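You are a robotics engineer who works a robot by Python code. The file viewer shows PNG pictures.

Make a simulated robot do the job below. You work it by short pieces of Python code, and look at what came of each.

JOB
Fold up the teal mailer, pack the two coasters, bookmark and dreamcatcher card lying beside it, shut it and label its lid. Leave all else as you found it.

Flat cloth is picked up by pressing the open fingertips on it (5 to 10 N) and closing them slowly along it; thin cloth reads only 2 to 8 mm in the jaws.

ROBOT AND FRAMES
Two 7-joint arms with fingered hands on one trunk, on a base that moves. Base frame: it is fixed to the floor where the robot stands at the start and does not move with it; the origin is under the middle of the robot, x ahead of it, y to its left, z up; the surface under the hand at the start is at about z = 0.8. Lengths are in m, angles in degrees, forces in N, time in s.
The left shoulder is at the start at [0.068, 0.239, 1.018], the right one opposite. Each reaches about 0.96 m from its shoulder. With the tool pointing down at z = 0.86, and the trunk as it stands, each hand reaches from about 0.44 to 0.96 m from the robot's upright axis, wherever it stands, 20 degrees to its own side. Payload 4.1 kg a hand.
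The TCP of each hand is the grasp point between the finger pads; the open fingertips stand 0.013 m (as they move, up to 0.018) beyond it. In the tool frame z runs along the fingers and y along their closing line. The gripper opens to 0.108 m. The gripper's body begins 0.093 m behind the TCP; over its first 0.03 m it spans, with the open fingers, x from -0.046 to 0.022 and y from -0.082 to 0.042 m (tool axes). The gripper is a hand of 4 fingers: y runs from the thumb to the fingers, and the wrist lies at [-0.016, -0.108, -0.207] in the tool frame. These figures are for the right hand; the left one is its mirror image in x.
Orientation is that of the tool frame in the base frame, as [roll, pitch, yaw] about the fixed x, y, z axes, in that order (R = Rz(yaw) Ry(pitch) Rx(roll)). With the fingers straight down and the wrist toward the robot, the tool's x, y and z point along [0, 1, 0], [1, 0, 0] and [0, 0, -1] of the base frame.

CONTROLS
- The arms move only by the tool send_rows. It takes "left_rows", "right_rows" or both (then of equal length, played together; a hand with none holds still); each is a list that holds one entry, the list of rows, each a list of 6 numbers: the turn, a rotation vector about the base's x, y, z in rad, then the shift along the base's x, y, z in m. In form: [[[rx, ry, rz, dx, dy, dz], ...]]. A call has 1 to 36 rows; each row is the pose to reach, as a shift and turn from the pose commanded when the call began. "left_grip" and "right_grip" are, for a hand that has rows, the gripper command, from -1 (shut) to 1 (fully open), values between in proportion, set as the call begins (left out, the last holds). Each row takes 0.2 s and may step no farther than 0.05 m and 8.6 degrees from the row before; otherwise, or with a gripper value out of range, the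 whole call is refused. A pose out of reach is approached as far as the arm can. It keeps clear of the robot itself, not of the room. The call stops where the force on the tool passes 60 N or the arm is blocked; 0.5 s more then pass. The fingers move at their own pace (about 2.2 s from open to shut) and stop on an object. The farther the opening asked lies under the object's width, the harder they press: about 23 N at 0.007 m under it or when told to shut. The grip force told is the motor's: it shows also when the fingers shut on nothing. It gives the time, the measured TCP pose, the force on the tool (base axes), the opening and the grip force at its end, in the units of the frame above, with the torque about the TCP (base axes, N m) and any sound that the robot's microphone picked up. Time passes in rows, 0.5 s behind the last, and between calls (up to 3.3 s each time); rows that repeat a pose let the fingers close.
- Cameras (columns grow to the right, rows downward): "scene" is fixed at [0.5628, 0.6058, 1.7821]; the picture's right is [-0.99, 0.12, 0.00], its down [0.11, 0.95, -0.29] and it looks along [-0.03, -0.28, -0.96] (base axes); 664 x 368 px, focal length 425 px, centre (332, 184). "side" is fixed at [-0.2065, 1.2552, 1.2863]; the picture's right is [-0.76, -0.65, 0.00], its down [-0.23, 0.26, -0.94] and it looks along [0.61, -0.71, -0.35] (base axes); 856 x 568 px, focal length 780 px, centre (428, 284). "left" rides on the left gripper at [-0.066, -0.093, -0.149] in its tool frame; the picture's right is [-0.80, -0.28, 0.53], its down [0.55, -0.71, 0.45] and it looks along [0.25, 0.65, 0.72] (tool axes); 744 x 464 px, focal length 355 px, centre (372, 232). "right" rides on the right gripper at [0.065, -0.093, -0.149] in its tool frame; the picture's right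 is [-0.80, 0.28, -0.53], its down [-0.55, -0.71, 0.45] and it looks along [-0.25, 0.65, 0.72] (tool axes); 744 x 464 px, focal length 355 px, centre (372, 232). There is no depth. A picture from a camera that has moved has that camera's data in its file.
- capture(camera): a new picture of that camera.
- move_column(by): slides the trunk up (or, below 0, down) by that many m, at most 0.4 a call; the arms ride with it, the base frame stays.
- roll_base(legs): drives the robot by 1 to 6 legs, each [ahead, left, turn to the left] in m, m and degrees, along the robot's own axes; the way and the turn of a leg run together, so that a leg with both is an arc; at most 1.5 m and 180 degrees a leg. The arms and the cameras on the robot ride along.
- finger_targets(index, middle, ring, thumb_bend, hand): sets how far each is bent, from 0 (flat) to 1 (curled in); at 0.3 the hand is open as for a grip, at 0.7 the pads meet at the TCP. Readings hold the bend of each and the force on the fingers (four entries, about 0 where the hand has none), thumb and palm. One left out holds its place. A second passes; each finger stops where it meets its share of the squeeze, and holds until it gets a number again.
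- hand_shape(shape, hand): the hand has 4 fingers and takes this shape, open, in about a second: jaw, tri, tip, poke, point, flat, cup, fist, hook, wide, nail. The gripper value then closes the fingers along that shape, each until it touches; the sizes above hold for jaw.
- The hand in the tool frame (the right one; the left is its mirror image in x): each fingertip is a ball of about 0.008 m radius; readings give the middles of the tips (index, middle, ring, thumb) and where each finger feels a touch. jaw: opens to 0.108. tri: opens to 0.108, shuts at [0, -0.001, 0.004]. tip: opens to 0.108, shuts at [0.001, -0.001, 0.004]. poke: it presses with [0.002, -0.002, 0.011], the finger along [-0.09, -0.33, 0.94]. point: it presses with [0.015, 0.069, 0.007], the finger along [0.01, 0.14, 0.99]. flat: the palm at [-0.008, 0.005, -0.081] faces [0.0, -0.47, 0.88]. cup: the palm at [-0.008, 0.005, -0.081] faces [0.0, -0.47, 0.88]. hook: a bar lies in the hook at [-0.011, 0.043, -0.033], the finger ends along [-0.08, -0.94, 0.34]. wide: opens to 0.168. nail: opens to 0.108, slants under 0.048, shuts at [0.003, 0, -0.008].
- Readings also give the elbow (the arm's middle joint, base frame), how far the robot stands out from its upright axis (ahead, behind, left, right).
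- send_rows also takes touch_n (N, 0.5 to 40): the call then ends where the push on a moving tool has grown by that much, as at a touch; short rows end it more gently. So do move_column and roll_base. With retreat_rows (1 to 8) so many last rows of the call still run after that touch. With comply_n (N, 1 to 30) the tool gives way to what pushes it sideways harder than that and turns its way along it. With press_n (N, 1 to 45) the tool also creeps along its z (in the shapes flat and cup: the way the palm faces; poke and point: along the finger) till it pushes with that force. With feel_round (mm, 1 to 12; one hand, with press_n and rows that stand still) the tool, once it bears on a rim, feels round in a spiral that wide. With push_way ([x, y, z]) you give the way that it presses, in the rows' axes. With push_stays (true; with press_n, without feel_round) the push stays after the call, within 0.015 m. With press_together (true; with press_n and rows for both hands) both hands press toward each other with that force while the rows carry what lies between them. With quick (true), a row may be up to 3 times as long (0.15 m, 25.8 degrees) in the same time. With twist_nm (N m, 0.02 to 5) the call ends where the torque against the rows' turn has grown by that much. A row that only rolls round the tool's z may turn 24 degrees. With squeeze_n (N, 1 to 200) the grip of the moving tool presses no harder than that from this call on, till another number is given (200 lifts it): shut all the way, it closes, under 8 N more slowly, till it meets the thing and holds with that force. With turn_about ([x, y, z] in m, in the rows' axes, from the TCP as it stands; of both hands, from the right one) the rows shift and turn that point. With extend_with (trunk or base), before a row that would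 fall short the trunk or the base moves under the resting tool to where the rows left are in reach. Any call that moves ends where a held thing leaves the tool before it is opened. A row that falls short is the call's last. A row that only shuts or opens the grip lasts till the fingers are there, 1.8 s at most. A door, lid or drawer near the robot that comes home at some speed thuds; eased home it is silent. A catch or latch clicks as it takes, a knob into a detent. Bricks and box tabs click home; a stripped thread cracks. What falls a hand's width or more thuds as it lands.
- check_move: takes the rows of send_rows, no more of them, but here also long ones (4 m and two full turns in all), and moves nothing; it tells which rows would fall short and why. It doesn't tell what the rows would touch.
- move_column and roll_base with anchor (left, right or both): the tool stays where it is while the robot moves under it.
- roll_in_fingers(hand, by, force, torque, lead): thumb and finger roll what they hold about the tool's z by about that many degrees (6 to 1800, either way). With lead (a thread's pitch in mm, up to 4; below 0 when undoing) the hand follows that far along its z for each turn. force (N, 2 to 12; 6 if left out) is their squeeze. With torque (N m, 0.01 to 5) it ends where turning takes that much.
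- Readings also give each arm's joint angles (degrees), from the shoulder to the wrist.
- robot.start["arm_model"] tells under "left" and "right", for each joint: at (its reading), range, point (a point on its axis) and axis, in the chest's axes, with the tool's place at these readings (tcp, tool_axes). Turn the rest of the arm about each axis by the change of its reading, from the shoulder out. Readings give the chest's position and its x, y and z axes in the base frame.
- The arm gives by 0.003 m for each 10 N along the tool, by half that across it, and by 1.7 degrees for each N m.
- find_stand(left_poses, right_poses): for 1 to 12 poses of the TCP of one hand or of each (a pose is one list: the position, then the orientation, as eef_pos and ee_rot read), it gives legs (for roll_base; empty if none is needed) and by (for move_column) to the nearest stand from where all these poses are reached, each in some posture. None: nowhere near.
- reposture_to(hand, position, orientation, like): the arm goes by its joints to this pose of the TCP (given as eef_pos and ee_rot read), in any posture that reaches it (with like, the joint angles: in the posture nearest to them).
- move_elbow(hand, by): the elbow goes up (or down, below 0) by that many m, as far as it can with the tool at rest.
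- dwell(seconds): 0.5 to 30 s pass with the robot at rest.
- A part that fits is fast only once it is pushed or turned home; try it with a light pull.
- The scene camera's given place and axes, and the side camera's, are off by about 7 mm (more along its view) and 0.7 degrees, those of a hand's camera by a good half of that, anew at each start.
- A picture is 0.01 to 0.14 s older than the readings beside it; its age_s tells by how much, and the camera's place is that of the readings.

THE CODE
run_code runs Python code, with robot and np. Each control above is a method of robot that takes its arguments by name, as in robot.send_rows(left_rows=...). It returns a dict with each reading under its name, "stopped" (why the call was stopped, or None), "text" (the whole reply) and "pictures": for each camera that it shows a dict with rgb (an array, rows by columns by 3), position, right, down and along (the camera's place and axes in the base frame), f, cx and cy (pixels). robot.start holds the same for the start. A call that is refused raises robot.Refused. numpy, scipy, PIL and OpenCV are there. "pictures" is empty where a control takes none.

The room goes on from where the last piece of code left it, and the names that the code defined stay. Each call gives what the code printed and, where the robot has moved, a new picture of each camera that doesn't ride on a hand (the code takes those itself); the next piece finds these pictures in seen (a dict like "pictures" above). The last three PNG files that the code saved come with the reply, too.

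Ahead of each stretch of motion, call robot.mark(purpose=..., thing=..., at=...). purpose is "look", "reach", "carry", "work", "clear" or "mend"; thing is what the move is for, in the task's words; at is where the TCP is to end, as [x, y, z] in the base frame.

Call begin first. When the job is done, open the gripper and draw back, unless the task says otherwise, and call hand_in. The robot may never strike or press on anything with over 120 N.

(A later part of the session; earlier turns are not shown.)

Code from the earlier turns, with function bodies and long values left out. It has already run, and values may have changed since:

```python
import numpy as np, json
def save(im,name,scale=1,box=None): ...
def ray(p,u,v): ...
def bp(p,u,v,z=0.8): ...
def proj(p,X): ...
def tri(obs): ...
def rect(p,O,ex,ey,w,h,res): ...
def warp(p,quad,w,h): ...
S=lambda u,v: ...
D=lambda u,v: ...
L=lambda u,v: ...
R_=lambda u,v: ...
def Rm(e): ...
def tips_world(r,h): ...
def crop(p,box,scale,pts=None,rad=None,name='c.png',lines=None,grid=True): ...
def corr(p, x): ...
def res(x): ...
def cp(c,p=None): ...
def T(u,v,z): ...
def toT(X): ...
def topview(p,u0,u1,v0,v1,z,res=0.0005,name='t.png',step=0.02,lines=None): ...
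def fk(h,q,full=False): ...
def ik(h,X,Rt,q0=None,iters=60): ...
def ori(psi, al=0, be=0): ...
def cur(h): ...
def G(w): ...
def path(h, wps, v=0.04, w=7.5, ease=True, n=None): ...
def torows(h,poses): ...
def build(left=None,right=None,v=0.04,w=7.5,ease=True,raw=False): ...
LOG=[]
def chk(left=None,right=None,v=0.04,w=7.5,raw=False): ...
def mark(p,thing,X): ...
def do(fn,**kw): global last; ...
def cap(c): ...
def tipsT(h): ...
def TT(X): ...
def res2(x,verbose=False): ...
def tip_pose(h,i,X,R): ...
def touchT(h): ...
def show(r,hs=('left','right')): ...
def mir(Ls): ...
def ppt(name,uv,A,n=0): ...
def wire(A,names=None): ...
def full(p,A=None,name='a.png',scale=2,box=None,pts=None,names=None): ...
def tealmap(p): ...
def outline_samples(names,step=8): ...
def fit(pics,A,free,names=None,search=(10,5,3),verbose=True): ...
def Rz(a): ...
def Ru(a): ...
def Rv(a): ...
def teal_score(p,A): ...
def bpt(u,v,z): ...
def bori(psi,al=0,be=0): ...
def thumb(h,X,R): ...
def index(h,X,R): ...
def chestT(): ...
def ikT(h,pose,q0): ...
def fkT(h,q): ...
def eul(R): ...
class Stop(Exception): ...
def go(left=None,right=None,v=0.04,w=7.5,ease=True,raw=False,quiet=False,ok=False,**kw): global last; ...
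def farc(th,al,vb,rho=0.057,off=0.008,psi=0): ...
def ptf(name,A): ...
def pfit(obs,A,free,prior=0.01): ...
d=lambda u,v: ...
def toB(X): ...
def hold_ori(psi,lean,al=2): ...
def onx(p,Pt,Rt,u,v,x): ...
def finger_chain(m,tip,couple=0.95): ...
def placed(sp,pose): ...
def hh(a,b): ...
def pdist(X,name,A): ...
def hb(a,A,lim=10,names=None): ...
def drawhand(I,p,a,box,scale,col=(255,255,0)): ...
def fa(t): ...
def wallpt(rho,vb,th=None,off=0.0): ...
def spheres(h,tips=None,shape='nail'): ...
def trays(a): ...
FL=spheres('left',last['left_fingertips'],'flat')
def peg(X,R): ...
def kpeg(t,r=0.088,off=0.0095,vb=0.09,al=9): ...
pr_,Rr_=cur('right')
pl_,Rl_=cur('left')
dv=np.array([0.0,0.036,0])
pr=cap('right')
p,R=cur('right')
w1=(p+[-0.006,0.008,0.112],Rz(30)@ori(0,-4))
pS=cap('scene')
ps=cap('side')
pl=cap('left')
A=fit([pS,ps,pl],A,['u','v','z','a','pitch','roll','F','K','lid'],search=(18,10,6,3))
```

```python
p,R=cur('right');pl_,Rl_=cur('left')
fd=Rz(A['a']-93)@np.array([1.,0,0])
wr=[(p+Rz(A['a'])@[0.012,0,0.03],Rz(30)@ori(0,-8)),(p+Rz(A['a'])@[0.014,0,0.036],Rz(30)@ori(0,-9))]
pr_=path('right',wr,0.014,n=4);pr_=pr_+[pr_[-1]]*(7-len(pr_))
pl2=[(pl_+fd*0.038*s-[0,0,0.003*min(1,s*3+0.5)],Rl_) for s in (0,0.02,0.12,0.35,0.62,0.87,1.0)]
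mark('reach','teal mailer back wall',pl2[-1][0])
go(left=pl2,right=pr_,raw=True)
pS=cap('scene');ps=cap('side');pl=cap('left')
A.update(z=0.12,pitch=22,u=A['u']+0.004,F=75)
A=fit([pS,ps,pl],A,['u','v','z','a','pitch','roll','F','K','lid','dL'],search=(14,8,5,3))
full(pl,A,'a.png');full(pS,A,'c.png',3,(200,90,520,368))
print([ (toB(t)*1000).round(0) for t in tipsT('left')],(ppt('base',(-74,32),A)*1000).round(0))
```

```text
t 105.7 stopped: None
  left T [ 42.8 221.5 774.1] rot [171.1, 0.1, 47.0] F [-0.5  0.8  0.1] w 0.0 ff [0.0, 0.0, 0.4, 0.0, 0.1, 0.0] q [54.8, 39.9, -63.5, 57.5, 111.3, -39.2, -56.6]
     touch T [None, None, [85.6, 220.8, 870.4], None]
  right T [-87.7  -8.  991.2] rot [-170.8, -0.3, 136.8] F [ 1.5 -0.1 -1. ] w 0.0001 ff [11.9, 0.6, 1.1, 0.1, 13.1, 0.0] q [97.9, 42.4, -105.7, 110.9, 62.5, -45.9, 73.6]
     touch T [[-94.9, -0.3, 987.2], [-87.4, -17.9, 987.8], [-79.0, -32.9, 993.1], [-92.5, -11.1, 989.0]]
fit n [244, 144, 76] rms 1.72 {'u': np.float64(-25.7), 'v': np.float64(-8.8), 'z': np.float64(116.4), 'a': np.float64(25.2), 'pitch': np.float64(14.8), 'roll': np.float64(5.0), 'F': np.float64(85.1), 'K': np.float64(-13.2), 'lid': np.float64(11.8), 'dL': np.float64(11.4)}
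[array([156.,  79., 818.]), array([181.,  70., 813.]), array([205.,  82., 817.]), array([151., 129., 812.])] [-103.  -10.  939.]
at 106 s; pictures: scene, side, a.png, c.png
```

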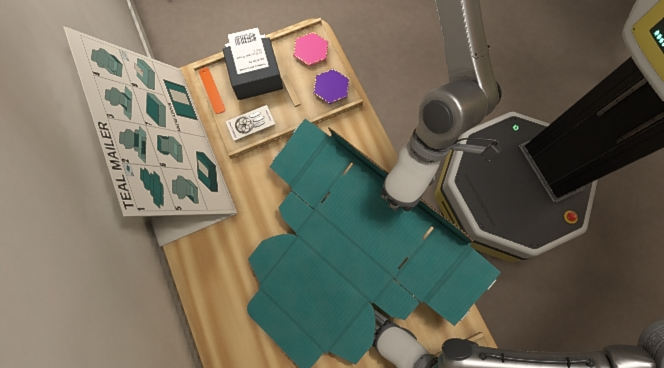

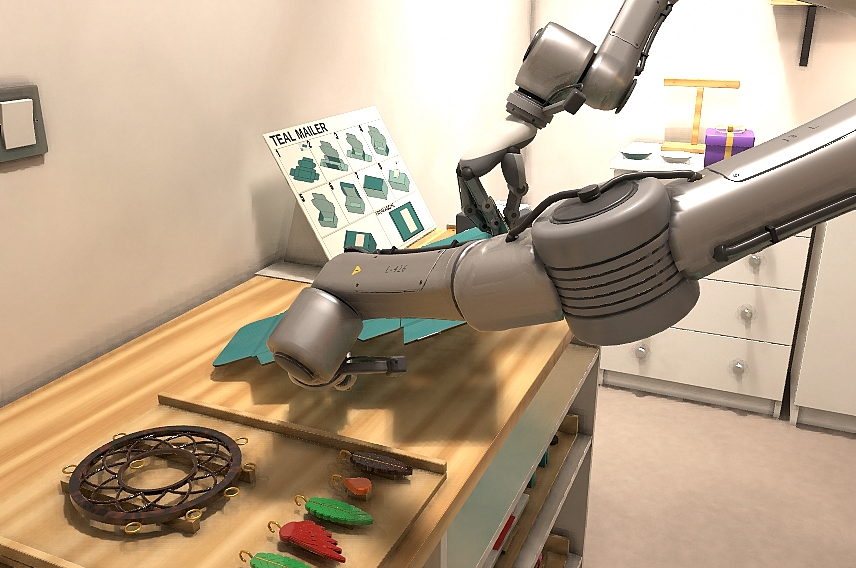

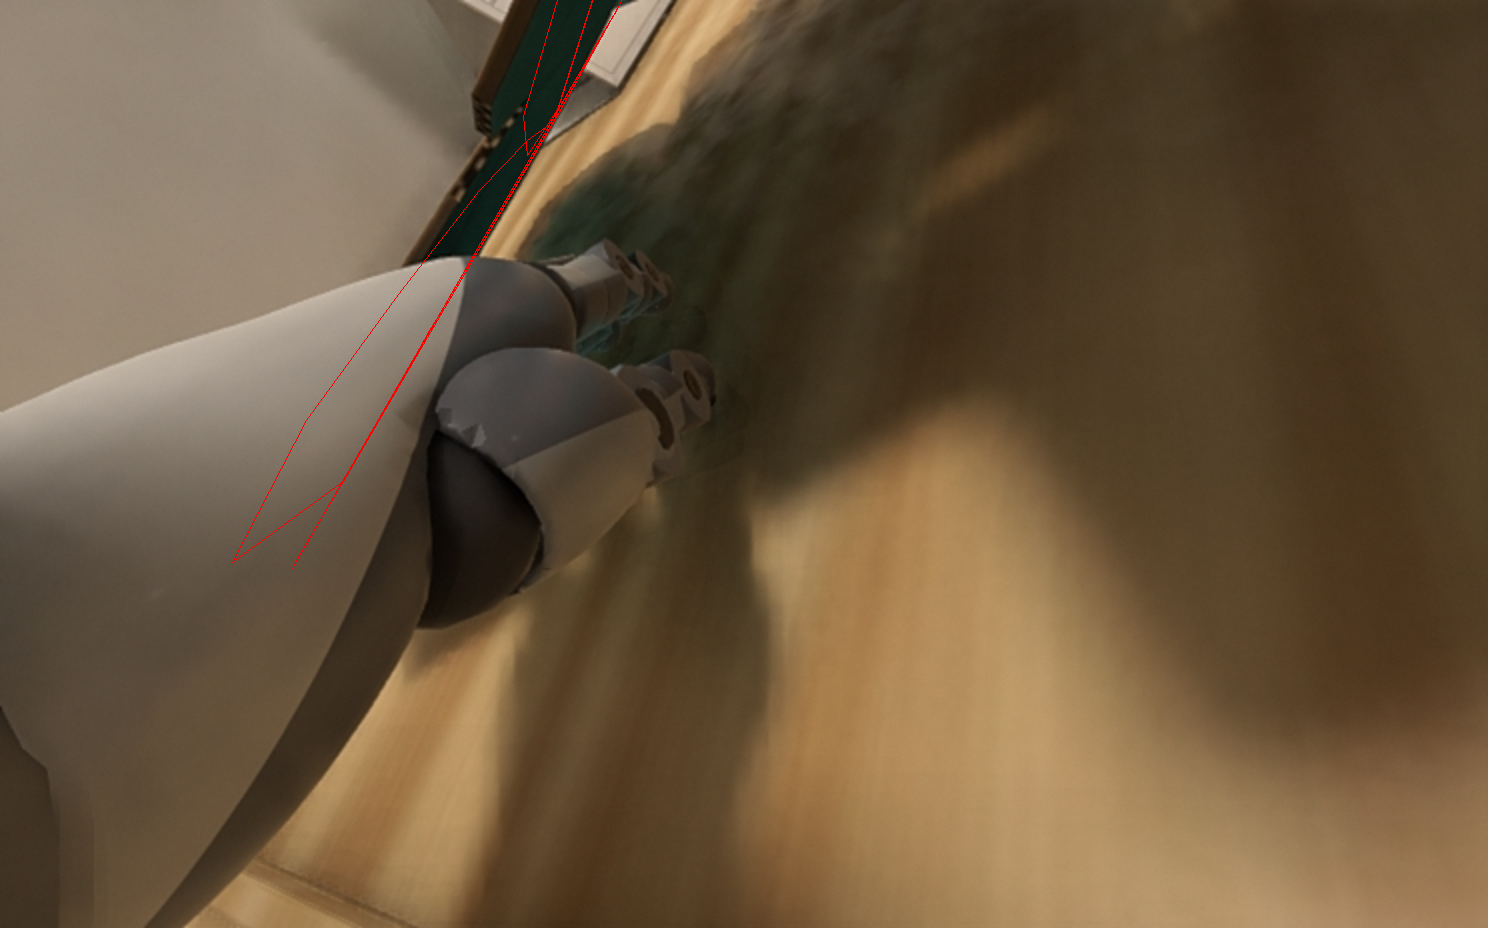

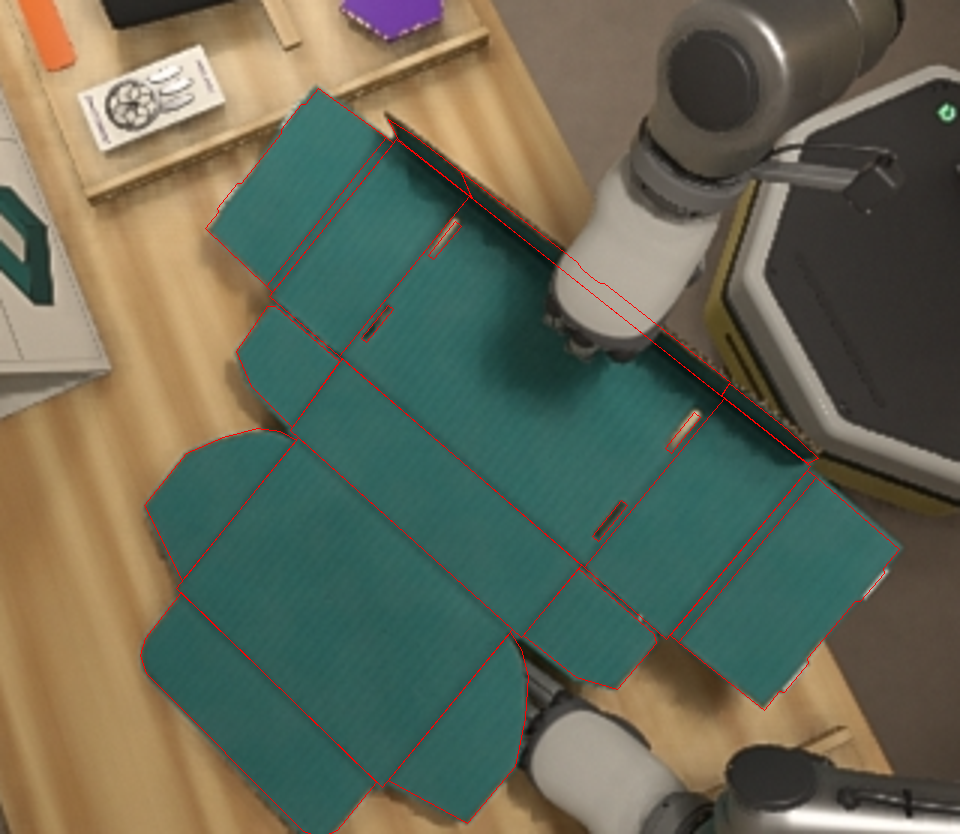

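```python
p,R=cur('right');pl_,Rl_=cur('left')
A=dict(u=-0.029,v=-0.010,a=25,F=77)
def kpeg(t,r=0.088,off=0.0095,vb=0.092,al=9,psi=-95): 
    t=np.radians(t);return peg(bpt(0.074+r*np.cos(t)+off*np.sin(t),vb,0.801+r*np.sin(t)-off*np.cos(t)),bori(psi,al))
pe=np.array([*(p[:2]+(Rz(25)@[-0.032,0,0])[:2]),0.8465])
wr=[(p*0.5+pe*0.5+Rz(25)@[0.0,0,0],Rz(29)@ori(0,2)),(pe,Rz(27)@ori(0,13))]
wl=[kpeg(24,al=18,psi=-88)]
chk(left=wl,right=wr,v=0.022)
print(trays(placed(FL,wl[0])),hb(placed(FL,wl[0]),dict(A,K=24)))
mark('carry','teal mailer, set down',pe)
go(left=wl,right=wr,v=0.022)
pS=cap('scene');ps=cap('side');pl=cap('left');pr=cap('right')
A.update(z=0.016,pitch=-12,roll=0,K=1,lid=0,F=88)
A=fit([pS,ps],A,['u','v','z','a','pitch','roll','F'],search=(18,10,6,3))
full(pl,A,'a.png');full(pr,A,'b.png');full(pS,A,'c.png',3,(200,90,520,368))
print([ (toB(t)*1000).round(0) for t in tipsT('left')],(ppt('base',(-74,32),A)*1000).round(0))
```

```text
rows [9, 9]
every row is in reach
left fingertips at the last pose, as now bent (base frame): [[0.494, 0.608, 0.83], [0.521, 0.617, 0.828], [0.531, 0.641, 0.831], [0.46, 0.643, 0.817]]
right fingertips at the last pose, as now bent (base frame): [[0.355, 0.405, 0.844], [0.368, 0.392, 0.844], [0.377, 0.377, 0.849], [0.35, 0.389, 0.842]]
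{'Litems': (19, 'ring')} {'lid': (-3, 'i3'), 'dL': (-10, 'm1'), 'table': (9, 't3')}
t 108.0 stopped: None
  left T [ 45.9 227.7 771.4] rot [162.2, 0.1, 43.8] F [ 0.1  0.4 -0.4] w 0.0 ff [0.0, 0.5, 0.1, 0.0, 0.0, 0.0] q [50.9, 36.8, -50.6, 48.0, 119.3, -47.5, -75.9]
     touch T [None, [72.1, 199.8, 864.4], None, None]
  right T [-117.8  -22.3  847.9] rot [166.8, 0.6, 134.1] F [0.3 1.8 0.7] w 0.0001 ff [9.1, 2.7, 2.7, 0.1, 13.9, 0.0] q [64.9, 42.6, -102.1, 110.6, -0.9, -52.9, 98.9]
     touch T [[-123.3, -14.7, 842.4], [-115.7, -32.1, 842.9], [-109.0, -48.3, 847.2], [-123.6, -25.6, 844.8]]
fit n [207, 111] rms 0.83 {'u': np.float64(-28.7), 'v': np.float64(-15.2), 'z': np.float64(18.9), 'a': np.float64(25.7), 'pitch': np.float64(-12.3), 'roll': np.float64(1.2), 'F': np.float64(79.4)}
[array([162.,  95., 830.]), array([185.,  84., 827.]), array([210.,  97., 823.]), array([160., 144., 817.])] [-108.  -18.  805.]
at 108 s; pictures: scene, side, a.png, b.png, c.png
```

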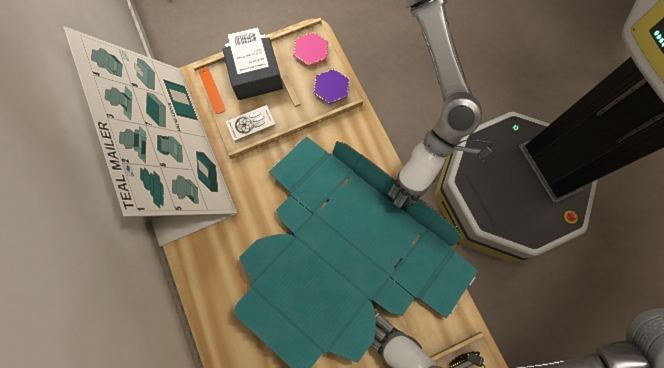

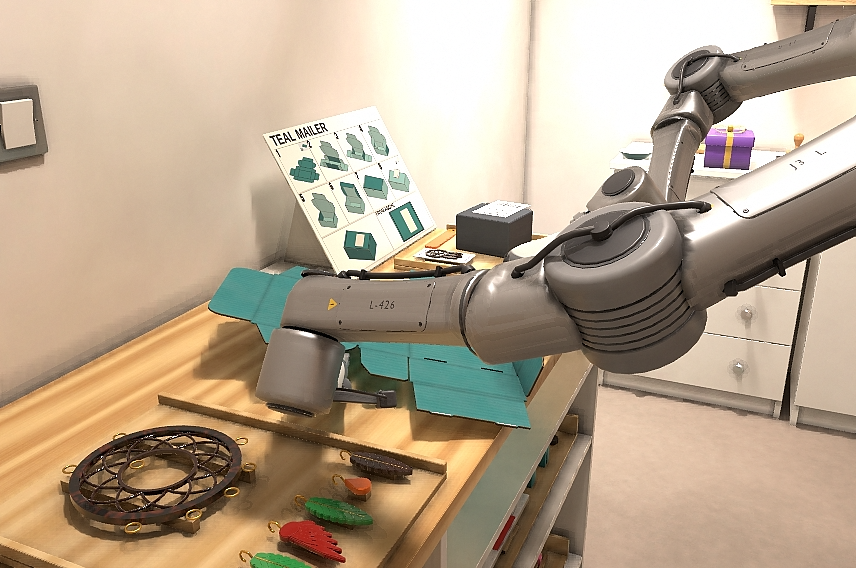

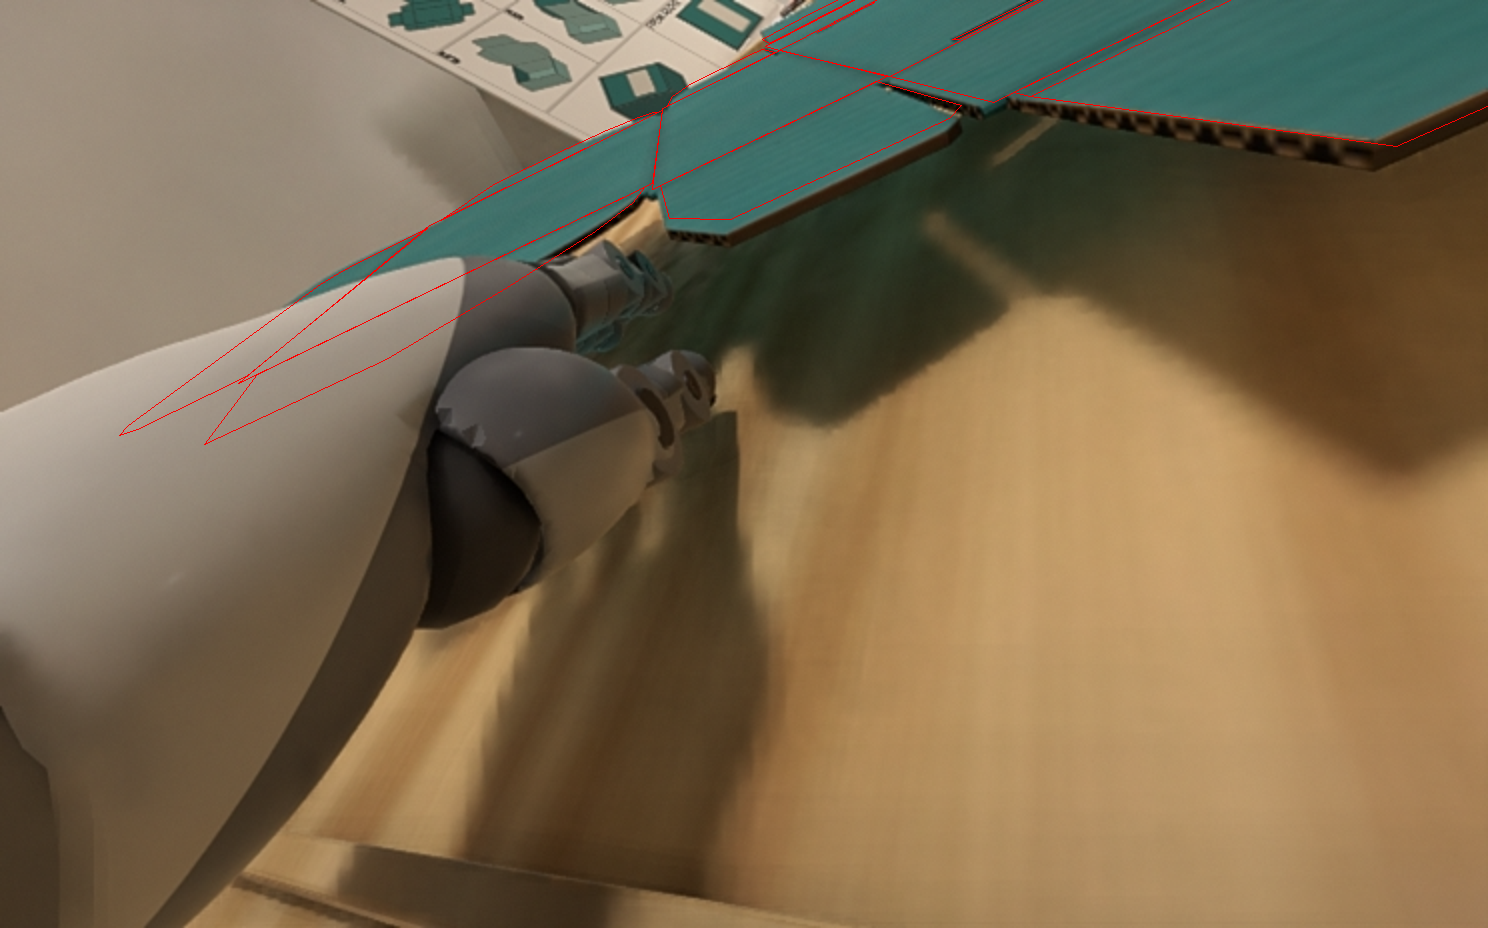

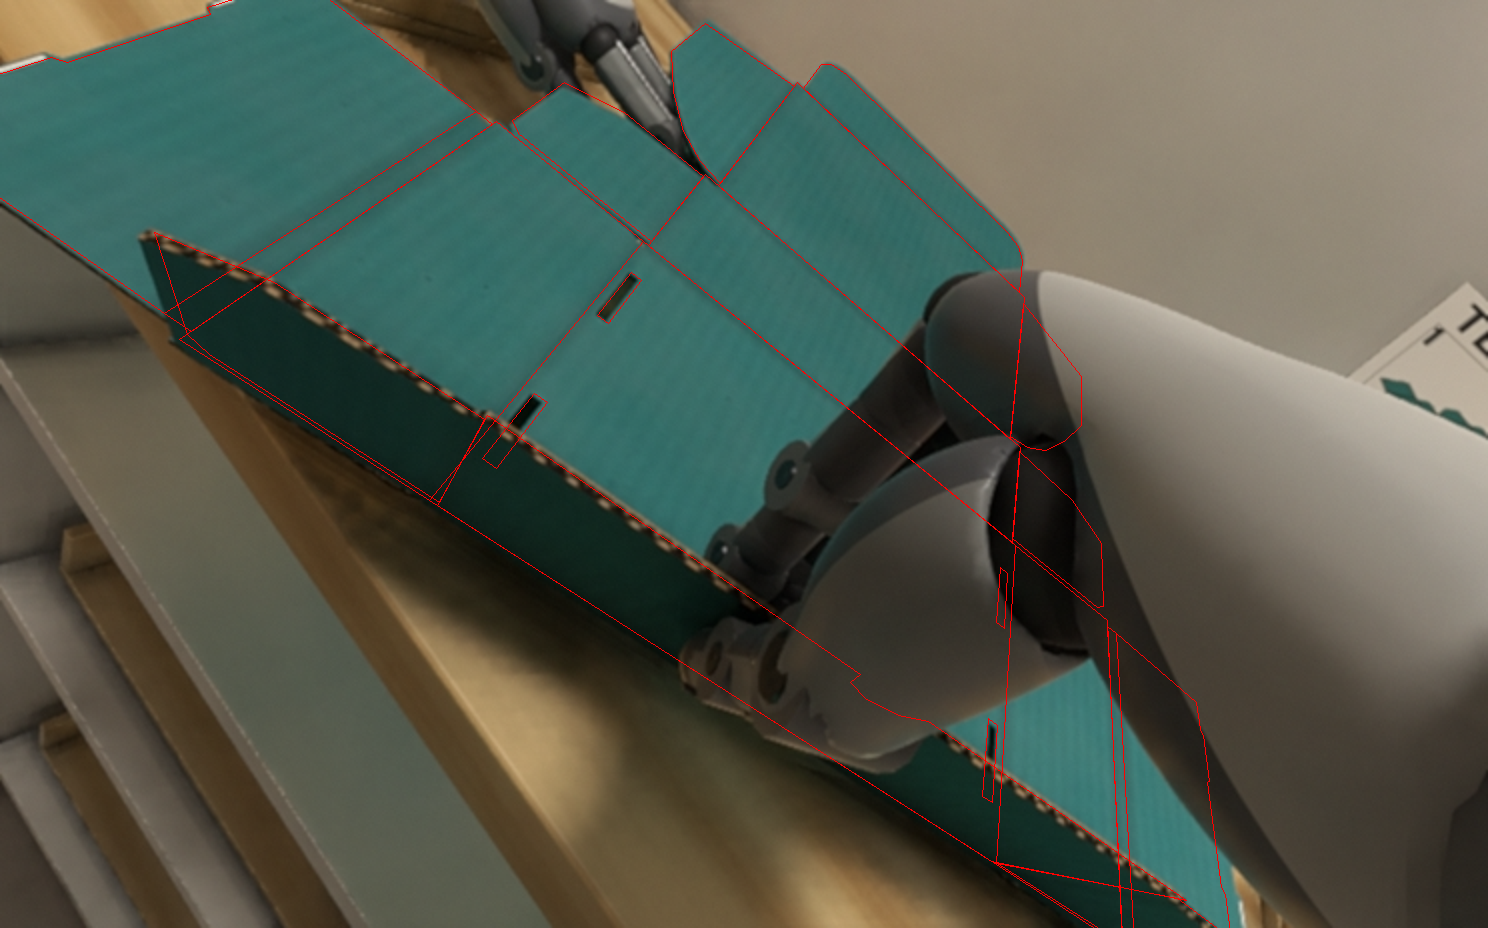

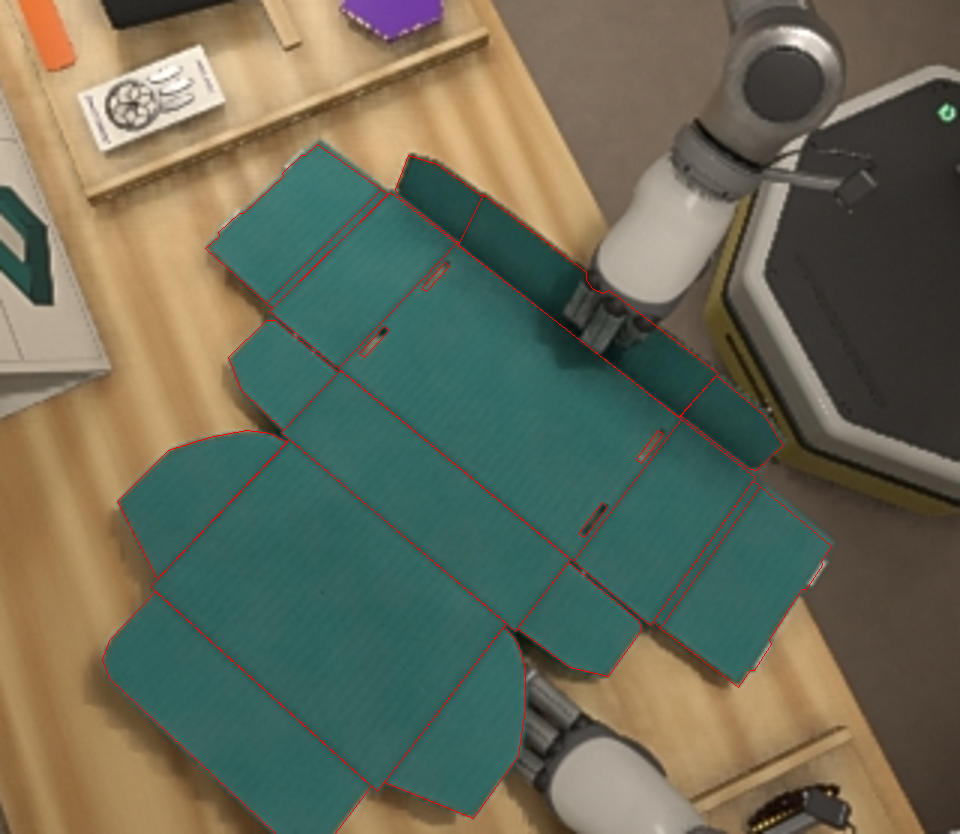

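```python
p,R=cur('right')
mark('work','teal mailer base, held down',bpt(-0.097,-0.02,0.812))
go(right=[(p-[0,0,0.002],R)]*2,raw=True,right_grip=G(0.05),quiet=True)
go(right=[(bpt(-0.094,0.005,0.842),bori(0,5)),(bpt(-0.097,-0.02,0.828),bori(0,-4))],v=0.008,w=3,right_grip=1.0,squeeze_n=200)
p,R=cur('right');go(right=[(p,R)]*8,raw=True,press_n=30,push_way=[0,0,-1],push_stays=True)
pS=cap('scene');ps=cap('side');pl=cap('left');pr=cap('right')
A.update(z=0,pitch=0,roll=0,K=27,lid=2,F=77,dL=10)
A=fit([pS,ps,pr],A,['u','v','a','K','lid','F','dL'],search=(18,10,6,3))
full(pl,A,'a.png');full(pr,A,'b.png');full(pS,A,'c.png',3,(200,90,520,368))
print([ (toB(t)*1000).round(0) for t in tipsT('left')],[ (toB(t)*1000).round(0) for t in tipsT('right')])
```

```text
t 111.6 stopped: None
  left T [ 45.7 227.5 771.2] rot [162.0, -0.3, 43.9] F [-0.6 -0.2 -1.1] w 0.0 ff [0.0, 0.6, 0.0, 0.1, 0.1, 0.0] q [50.7, 37.1, -50.5, 48.7, 119.3, -47.2, -75.8]
     touch T [None, [73.0, 195.8, 863.0], None, None]
  right T [-106.9  -76.1  829.7] rot [-176.3, -0.3, 132.0] F [-0.9 -0.6  1.4] w 0.1049 ff [0.0, 0.7, 0.0, 0.0, 0.1, 0.1] q [74.7, 45.0, -108.1, 108.1, 26.6, -44.5, 89.3]
     touch T [None, [-44.2, -62.8, 812.4], None, None]
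t 113.7 stopped: None
  left T [ 42.7 228.7 771.9] rot [162.3, -0.4, 43.9] F [-0.4  1.7 -4.1] w 0.104 ff [4.4, 0.0, 0.0, 0.1, 0.0, 0.0] q [50.9, 36.6, -50.6, 47.8, 119.1, -47.4, -76.0]
     touch T [[57.2, 164.5, 850.9], None, None, None]
  right T [-104.4  -73.7  815.6] rot [-179.5, 0.5, 131.7] F [-4.4 -3.8 27.3] w 0.1044 ff [0.0, 26.3, 0.0, 0.0, 0.1, 0.0] q [70.6, 44.2, -106.3, 106.0, 20.0, -45.2, 91.0]
     touch T [None, [-42.4, -56.1, 801.7], None, None]
  >> right_still pressing with: 30
fit n [221, 113, 118] rms 1.20 {'u': np.float64(-23.9), 'v': np.float64(-18.8), 'a': np.float64(24.5), 'K': np.float64(28.0), 'lid': np.float64(3.2), 'F': np.float64(77.1), 'dL': np.float64(14.0)}
[array([153., 106., 828.]), array([179.,  95., 827.]), array([202., 108., 823.]), array([151., 154., 817.])] [array([-35.,  -6., 810.]), array([-35., -26., 812.]), array([-33., -43., 815.]), array([-157.,  -24.,  815.])]
at 114 s; pictures: scene, side, a.png, b.png, c.png
```

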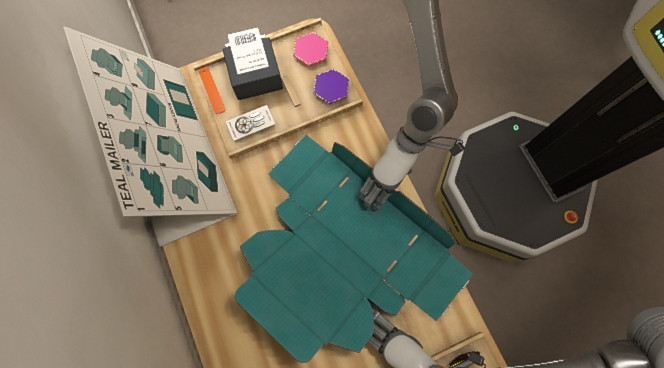

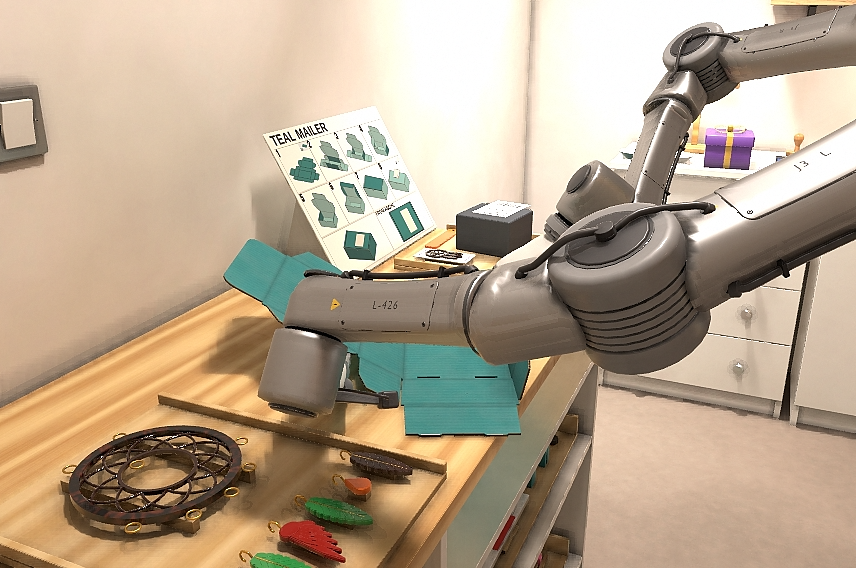

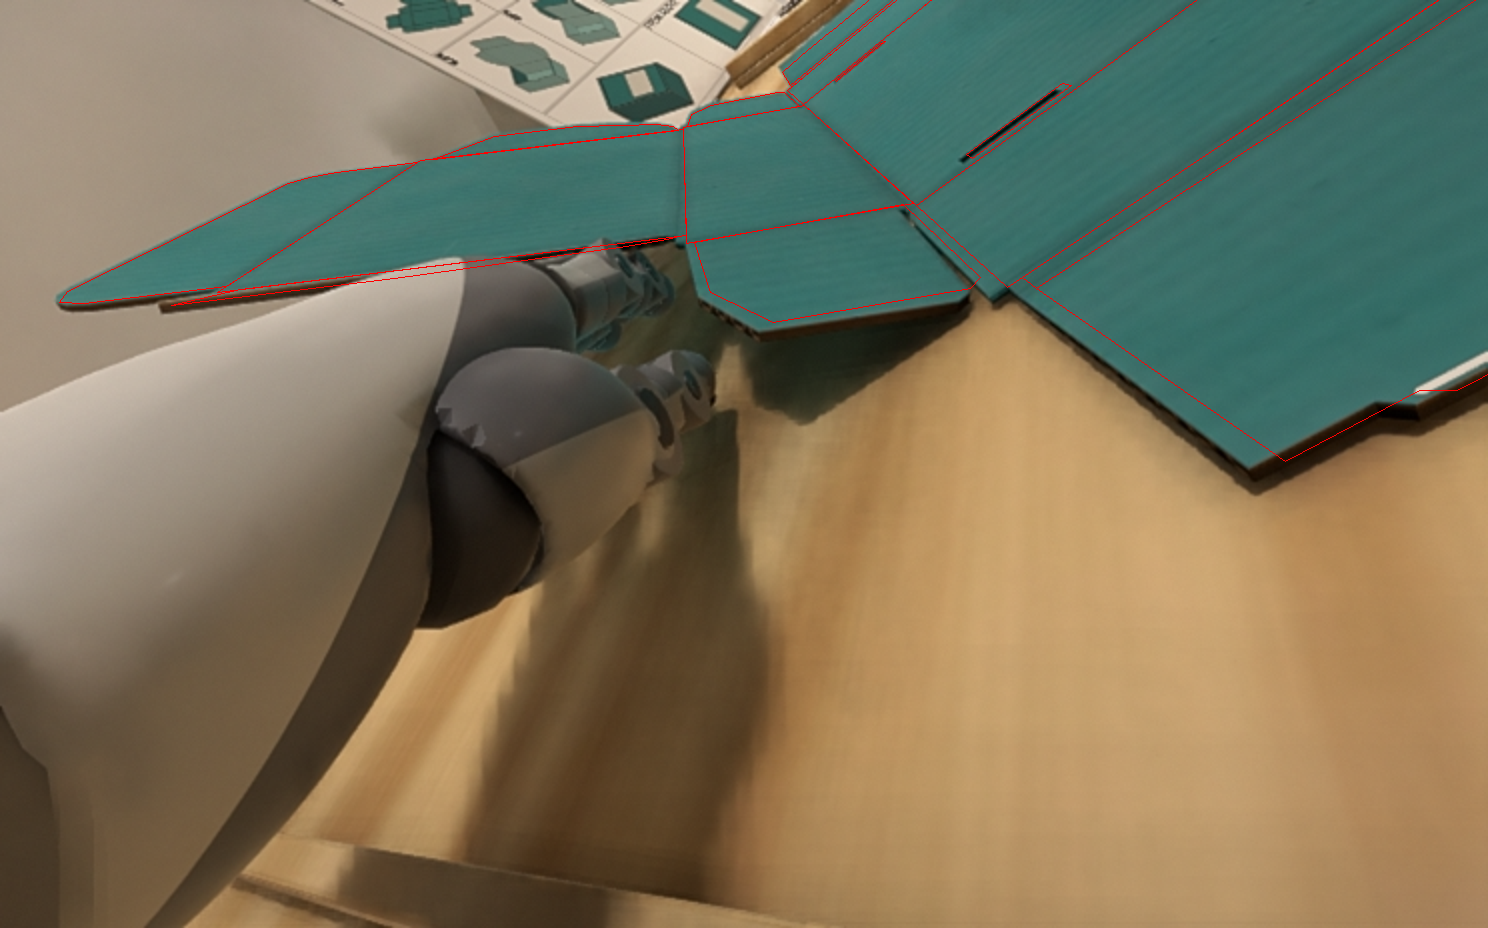

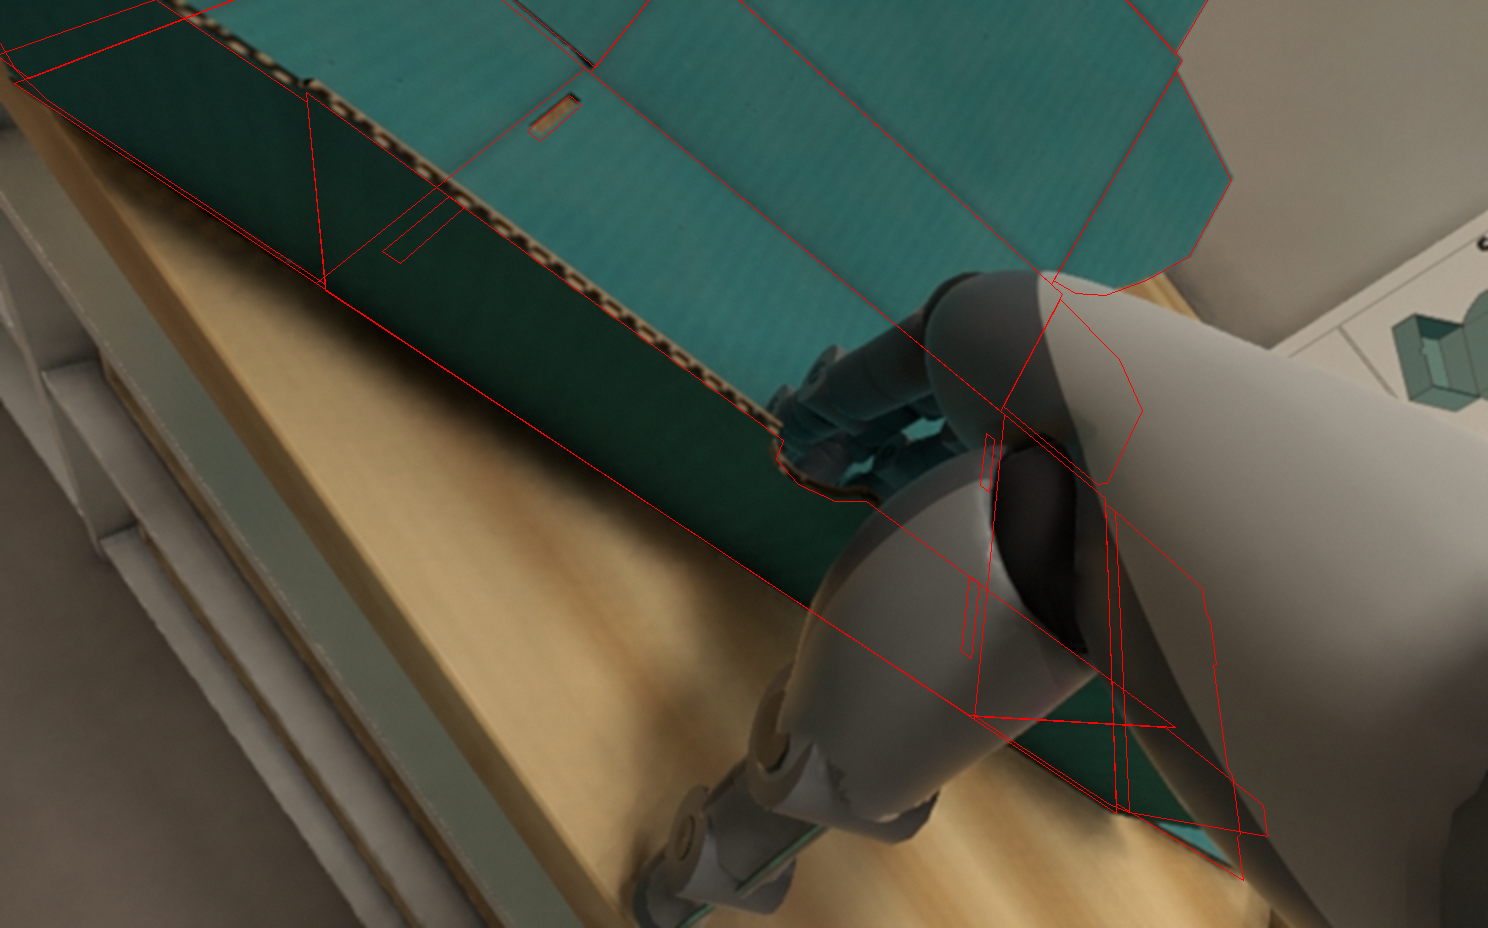

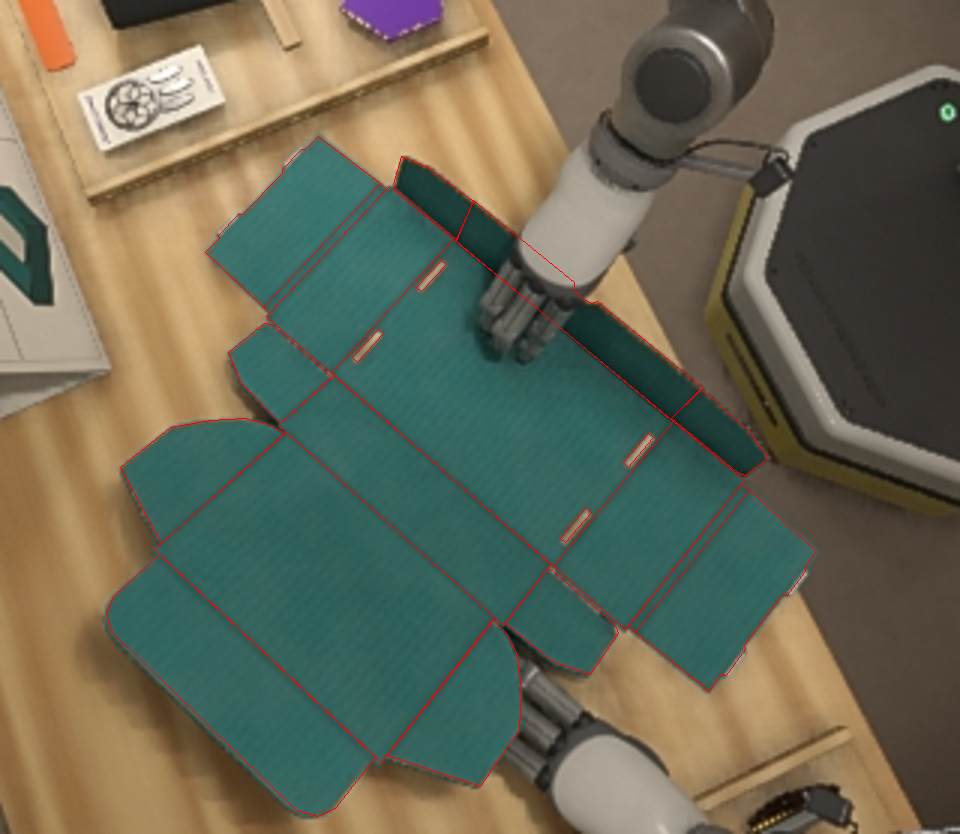

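```python
A['u']+=0.001
def kp(t): return kpeg(t,0.086,np.interp(t,[28,90],[0.0125,0.009]),np.interp(t,[28,70],[0.104,0.094]),np.interp(t,[28,60,110],[18,16,10]),np.interp(t,[28,90],[-88,-95]))
wl=[kp(t) for t in (38,50,62,75,88,100)]
chk(left=wl,v=0.015)
mark('work','teal mailer back wall',wl[-1][0])
go(left=wl,v=0.015)
pS=cap('scene');ps=cap('side');pl=cap('left');pr=cap('right')
A.update(K=97,lid=3,dL=5)
A=fit([pS,ps,pr],A,['u','v','a','K','lid','F','dL'],search=(14,10,6,3))
full(pl,A,'a.png');full(ps,A,'b.png');full(pS,A,'c.png',3,(200,90,520,368))
print([ (toB(t)*1000).round(0) for t in tipsT('left')])
```

```text
rows [9]
every row is in reach
left fingertips at the last pose, as now bent (base frame): [[0.437, 0.543, 0.888], [0.464, 0.548, 0.885], [0.475, 0.572, 0.883], [0.407, 0.582, 0.882]]
t 116.0 stopped: None
  left T [-20.4 189.2 843.6] rot [168.7, 0.3, 36.6] F [ 2.   1.1 -0.5] w 0.104 ff [2.2, 0.0, 0.0, 0.0, 0.1, 0.0] q [55.0, 51.1, -65.4, 81.2, 111.4, -39.5, -51.2]
     touch T [[-4.6, 91.8, 889.4], None, None, None]
  right T [-103.7  -73.8  815.3] rot [-179.9, 0.4, 131.6] F [-2.2 -4.  28. ] w 0.1044 ff [0.1, 28.5, 0.0, 0.0, 0.0, 0.0] q [70.0, 44.0, -106.0, 105.7, 19.1, -45.4, 91.3]
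     touch T [None, [-41.2, -54.4, 803.7], None, None]
  >> right_still pressing with: 30
fit n [212, 170, 98] rms 1.56 {'u': np.float64(-20.0), 'v': np.float64(-21.3), 'a': np.float64(23.1), 'K': np.float64(97.5), 'lid': np.float64(8.2), 'F': np.float64(77.0), 'dL': np.float64(4.1)}
[array([ 63.,  98., 889.]), array([ 88.,  85., 887.]), array([112.,  96., 884.]), array([ 66., 147., 884.])]
at 116 s; pictures: scene, side, a.png, b.png, c.png
```

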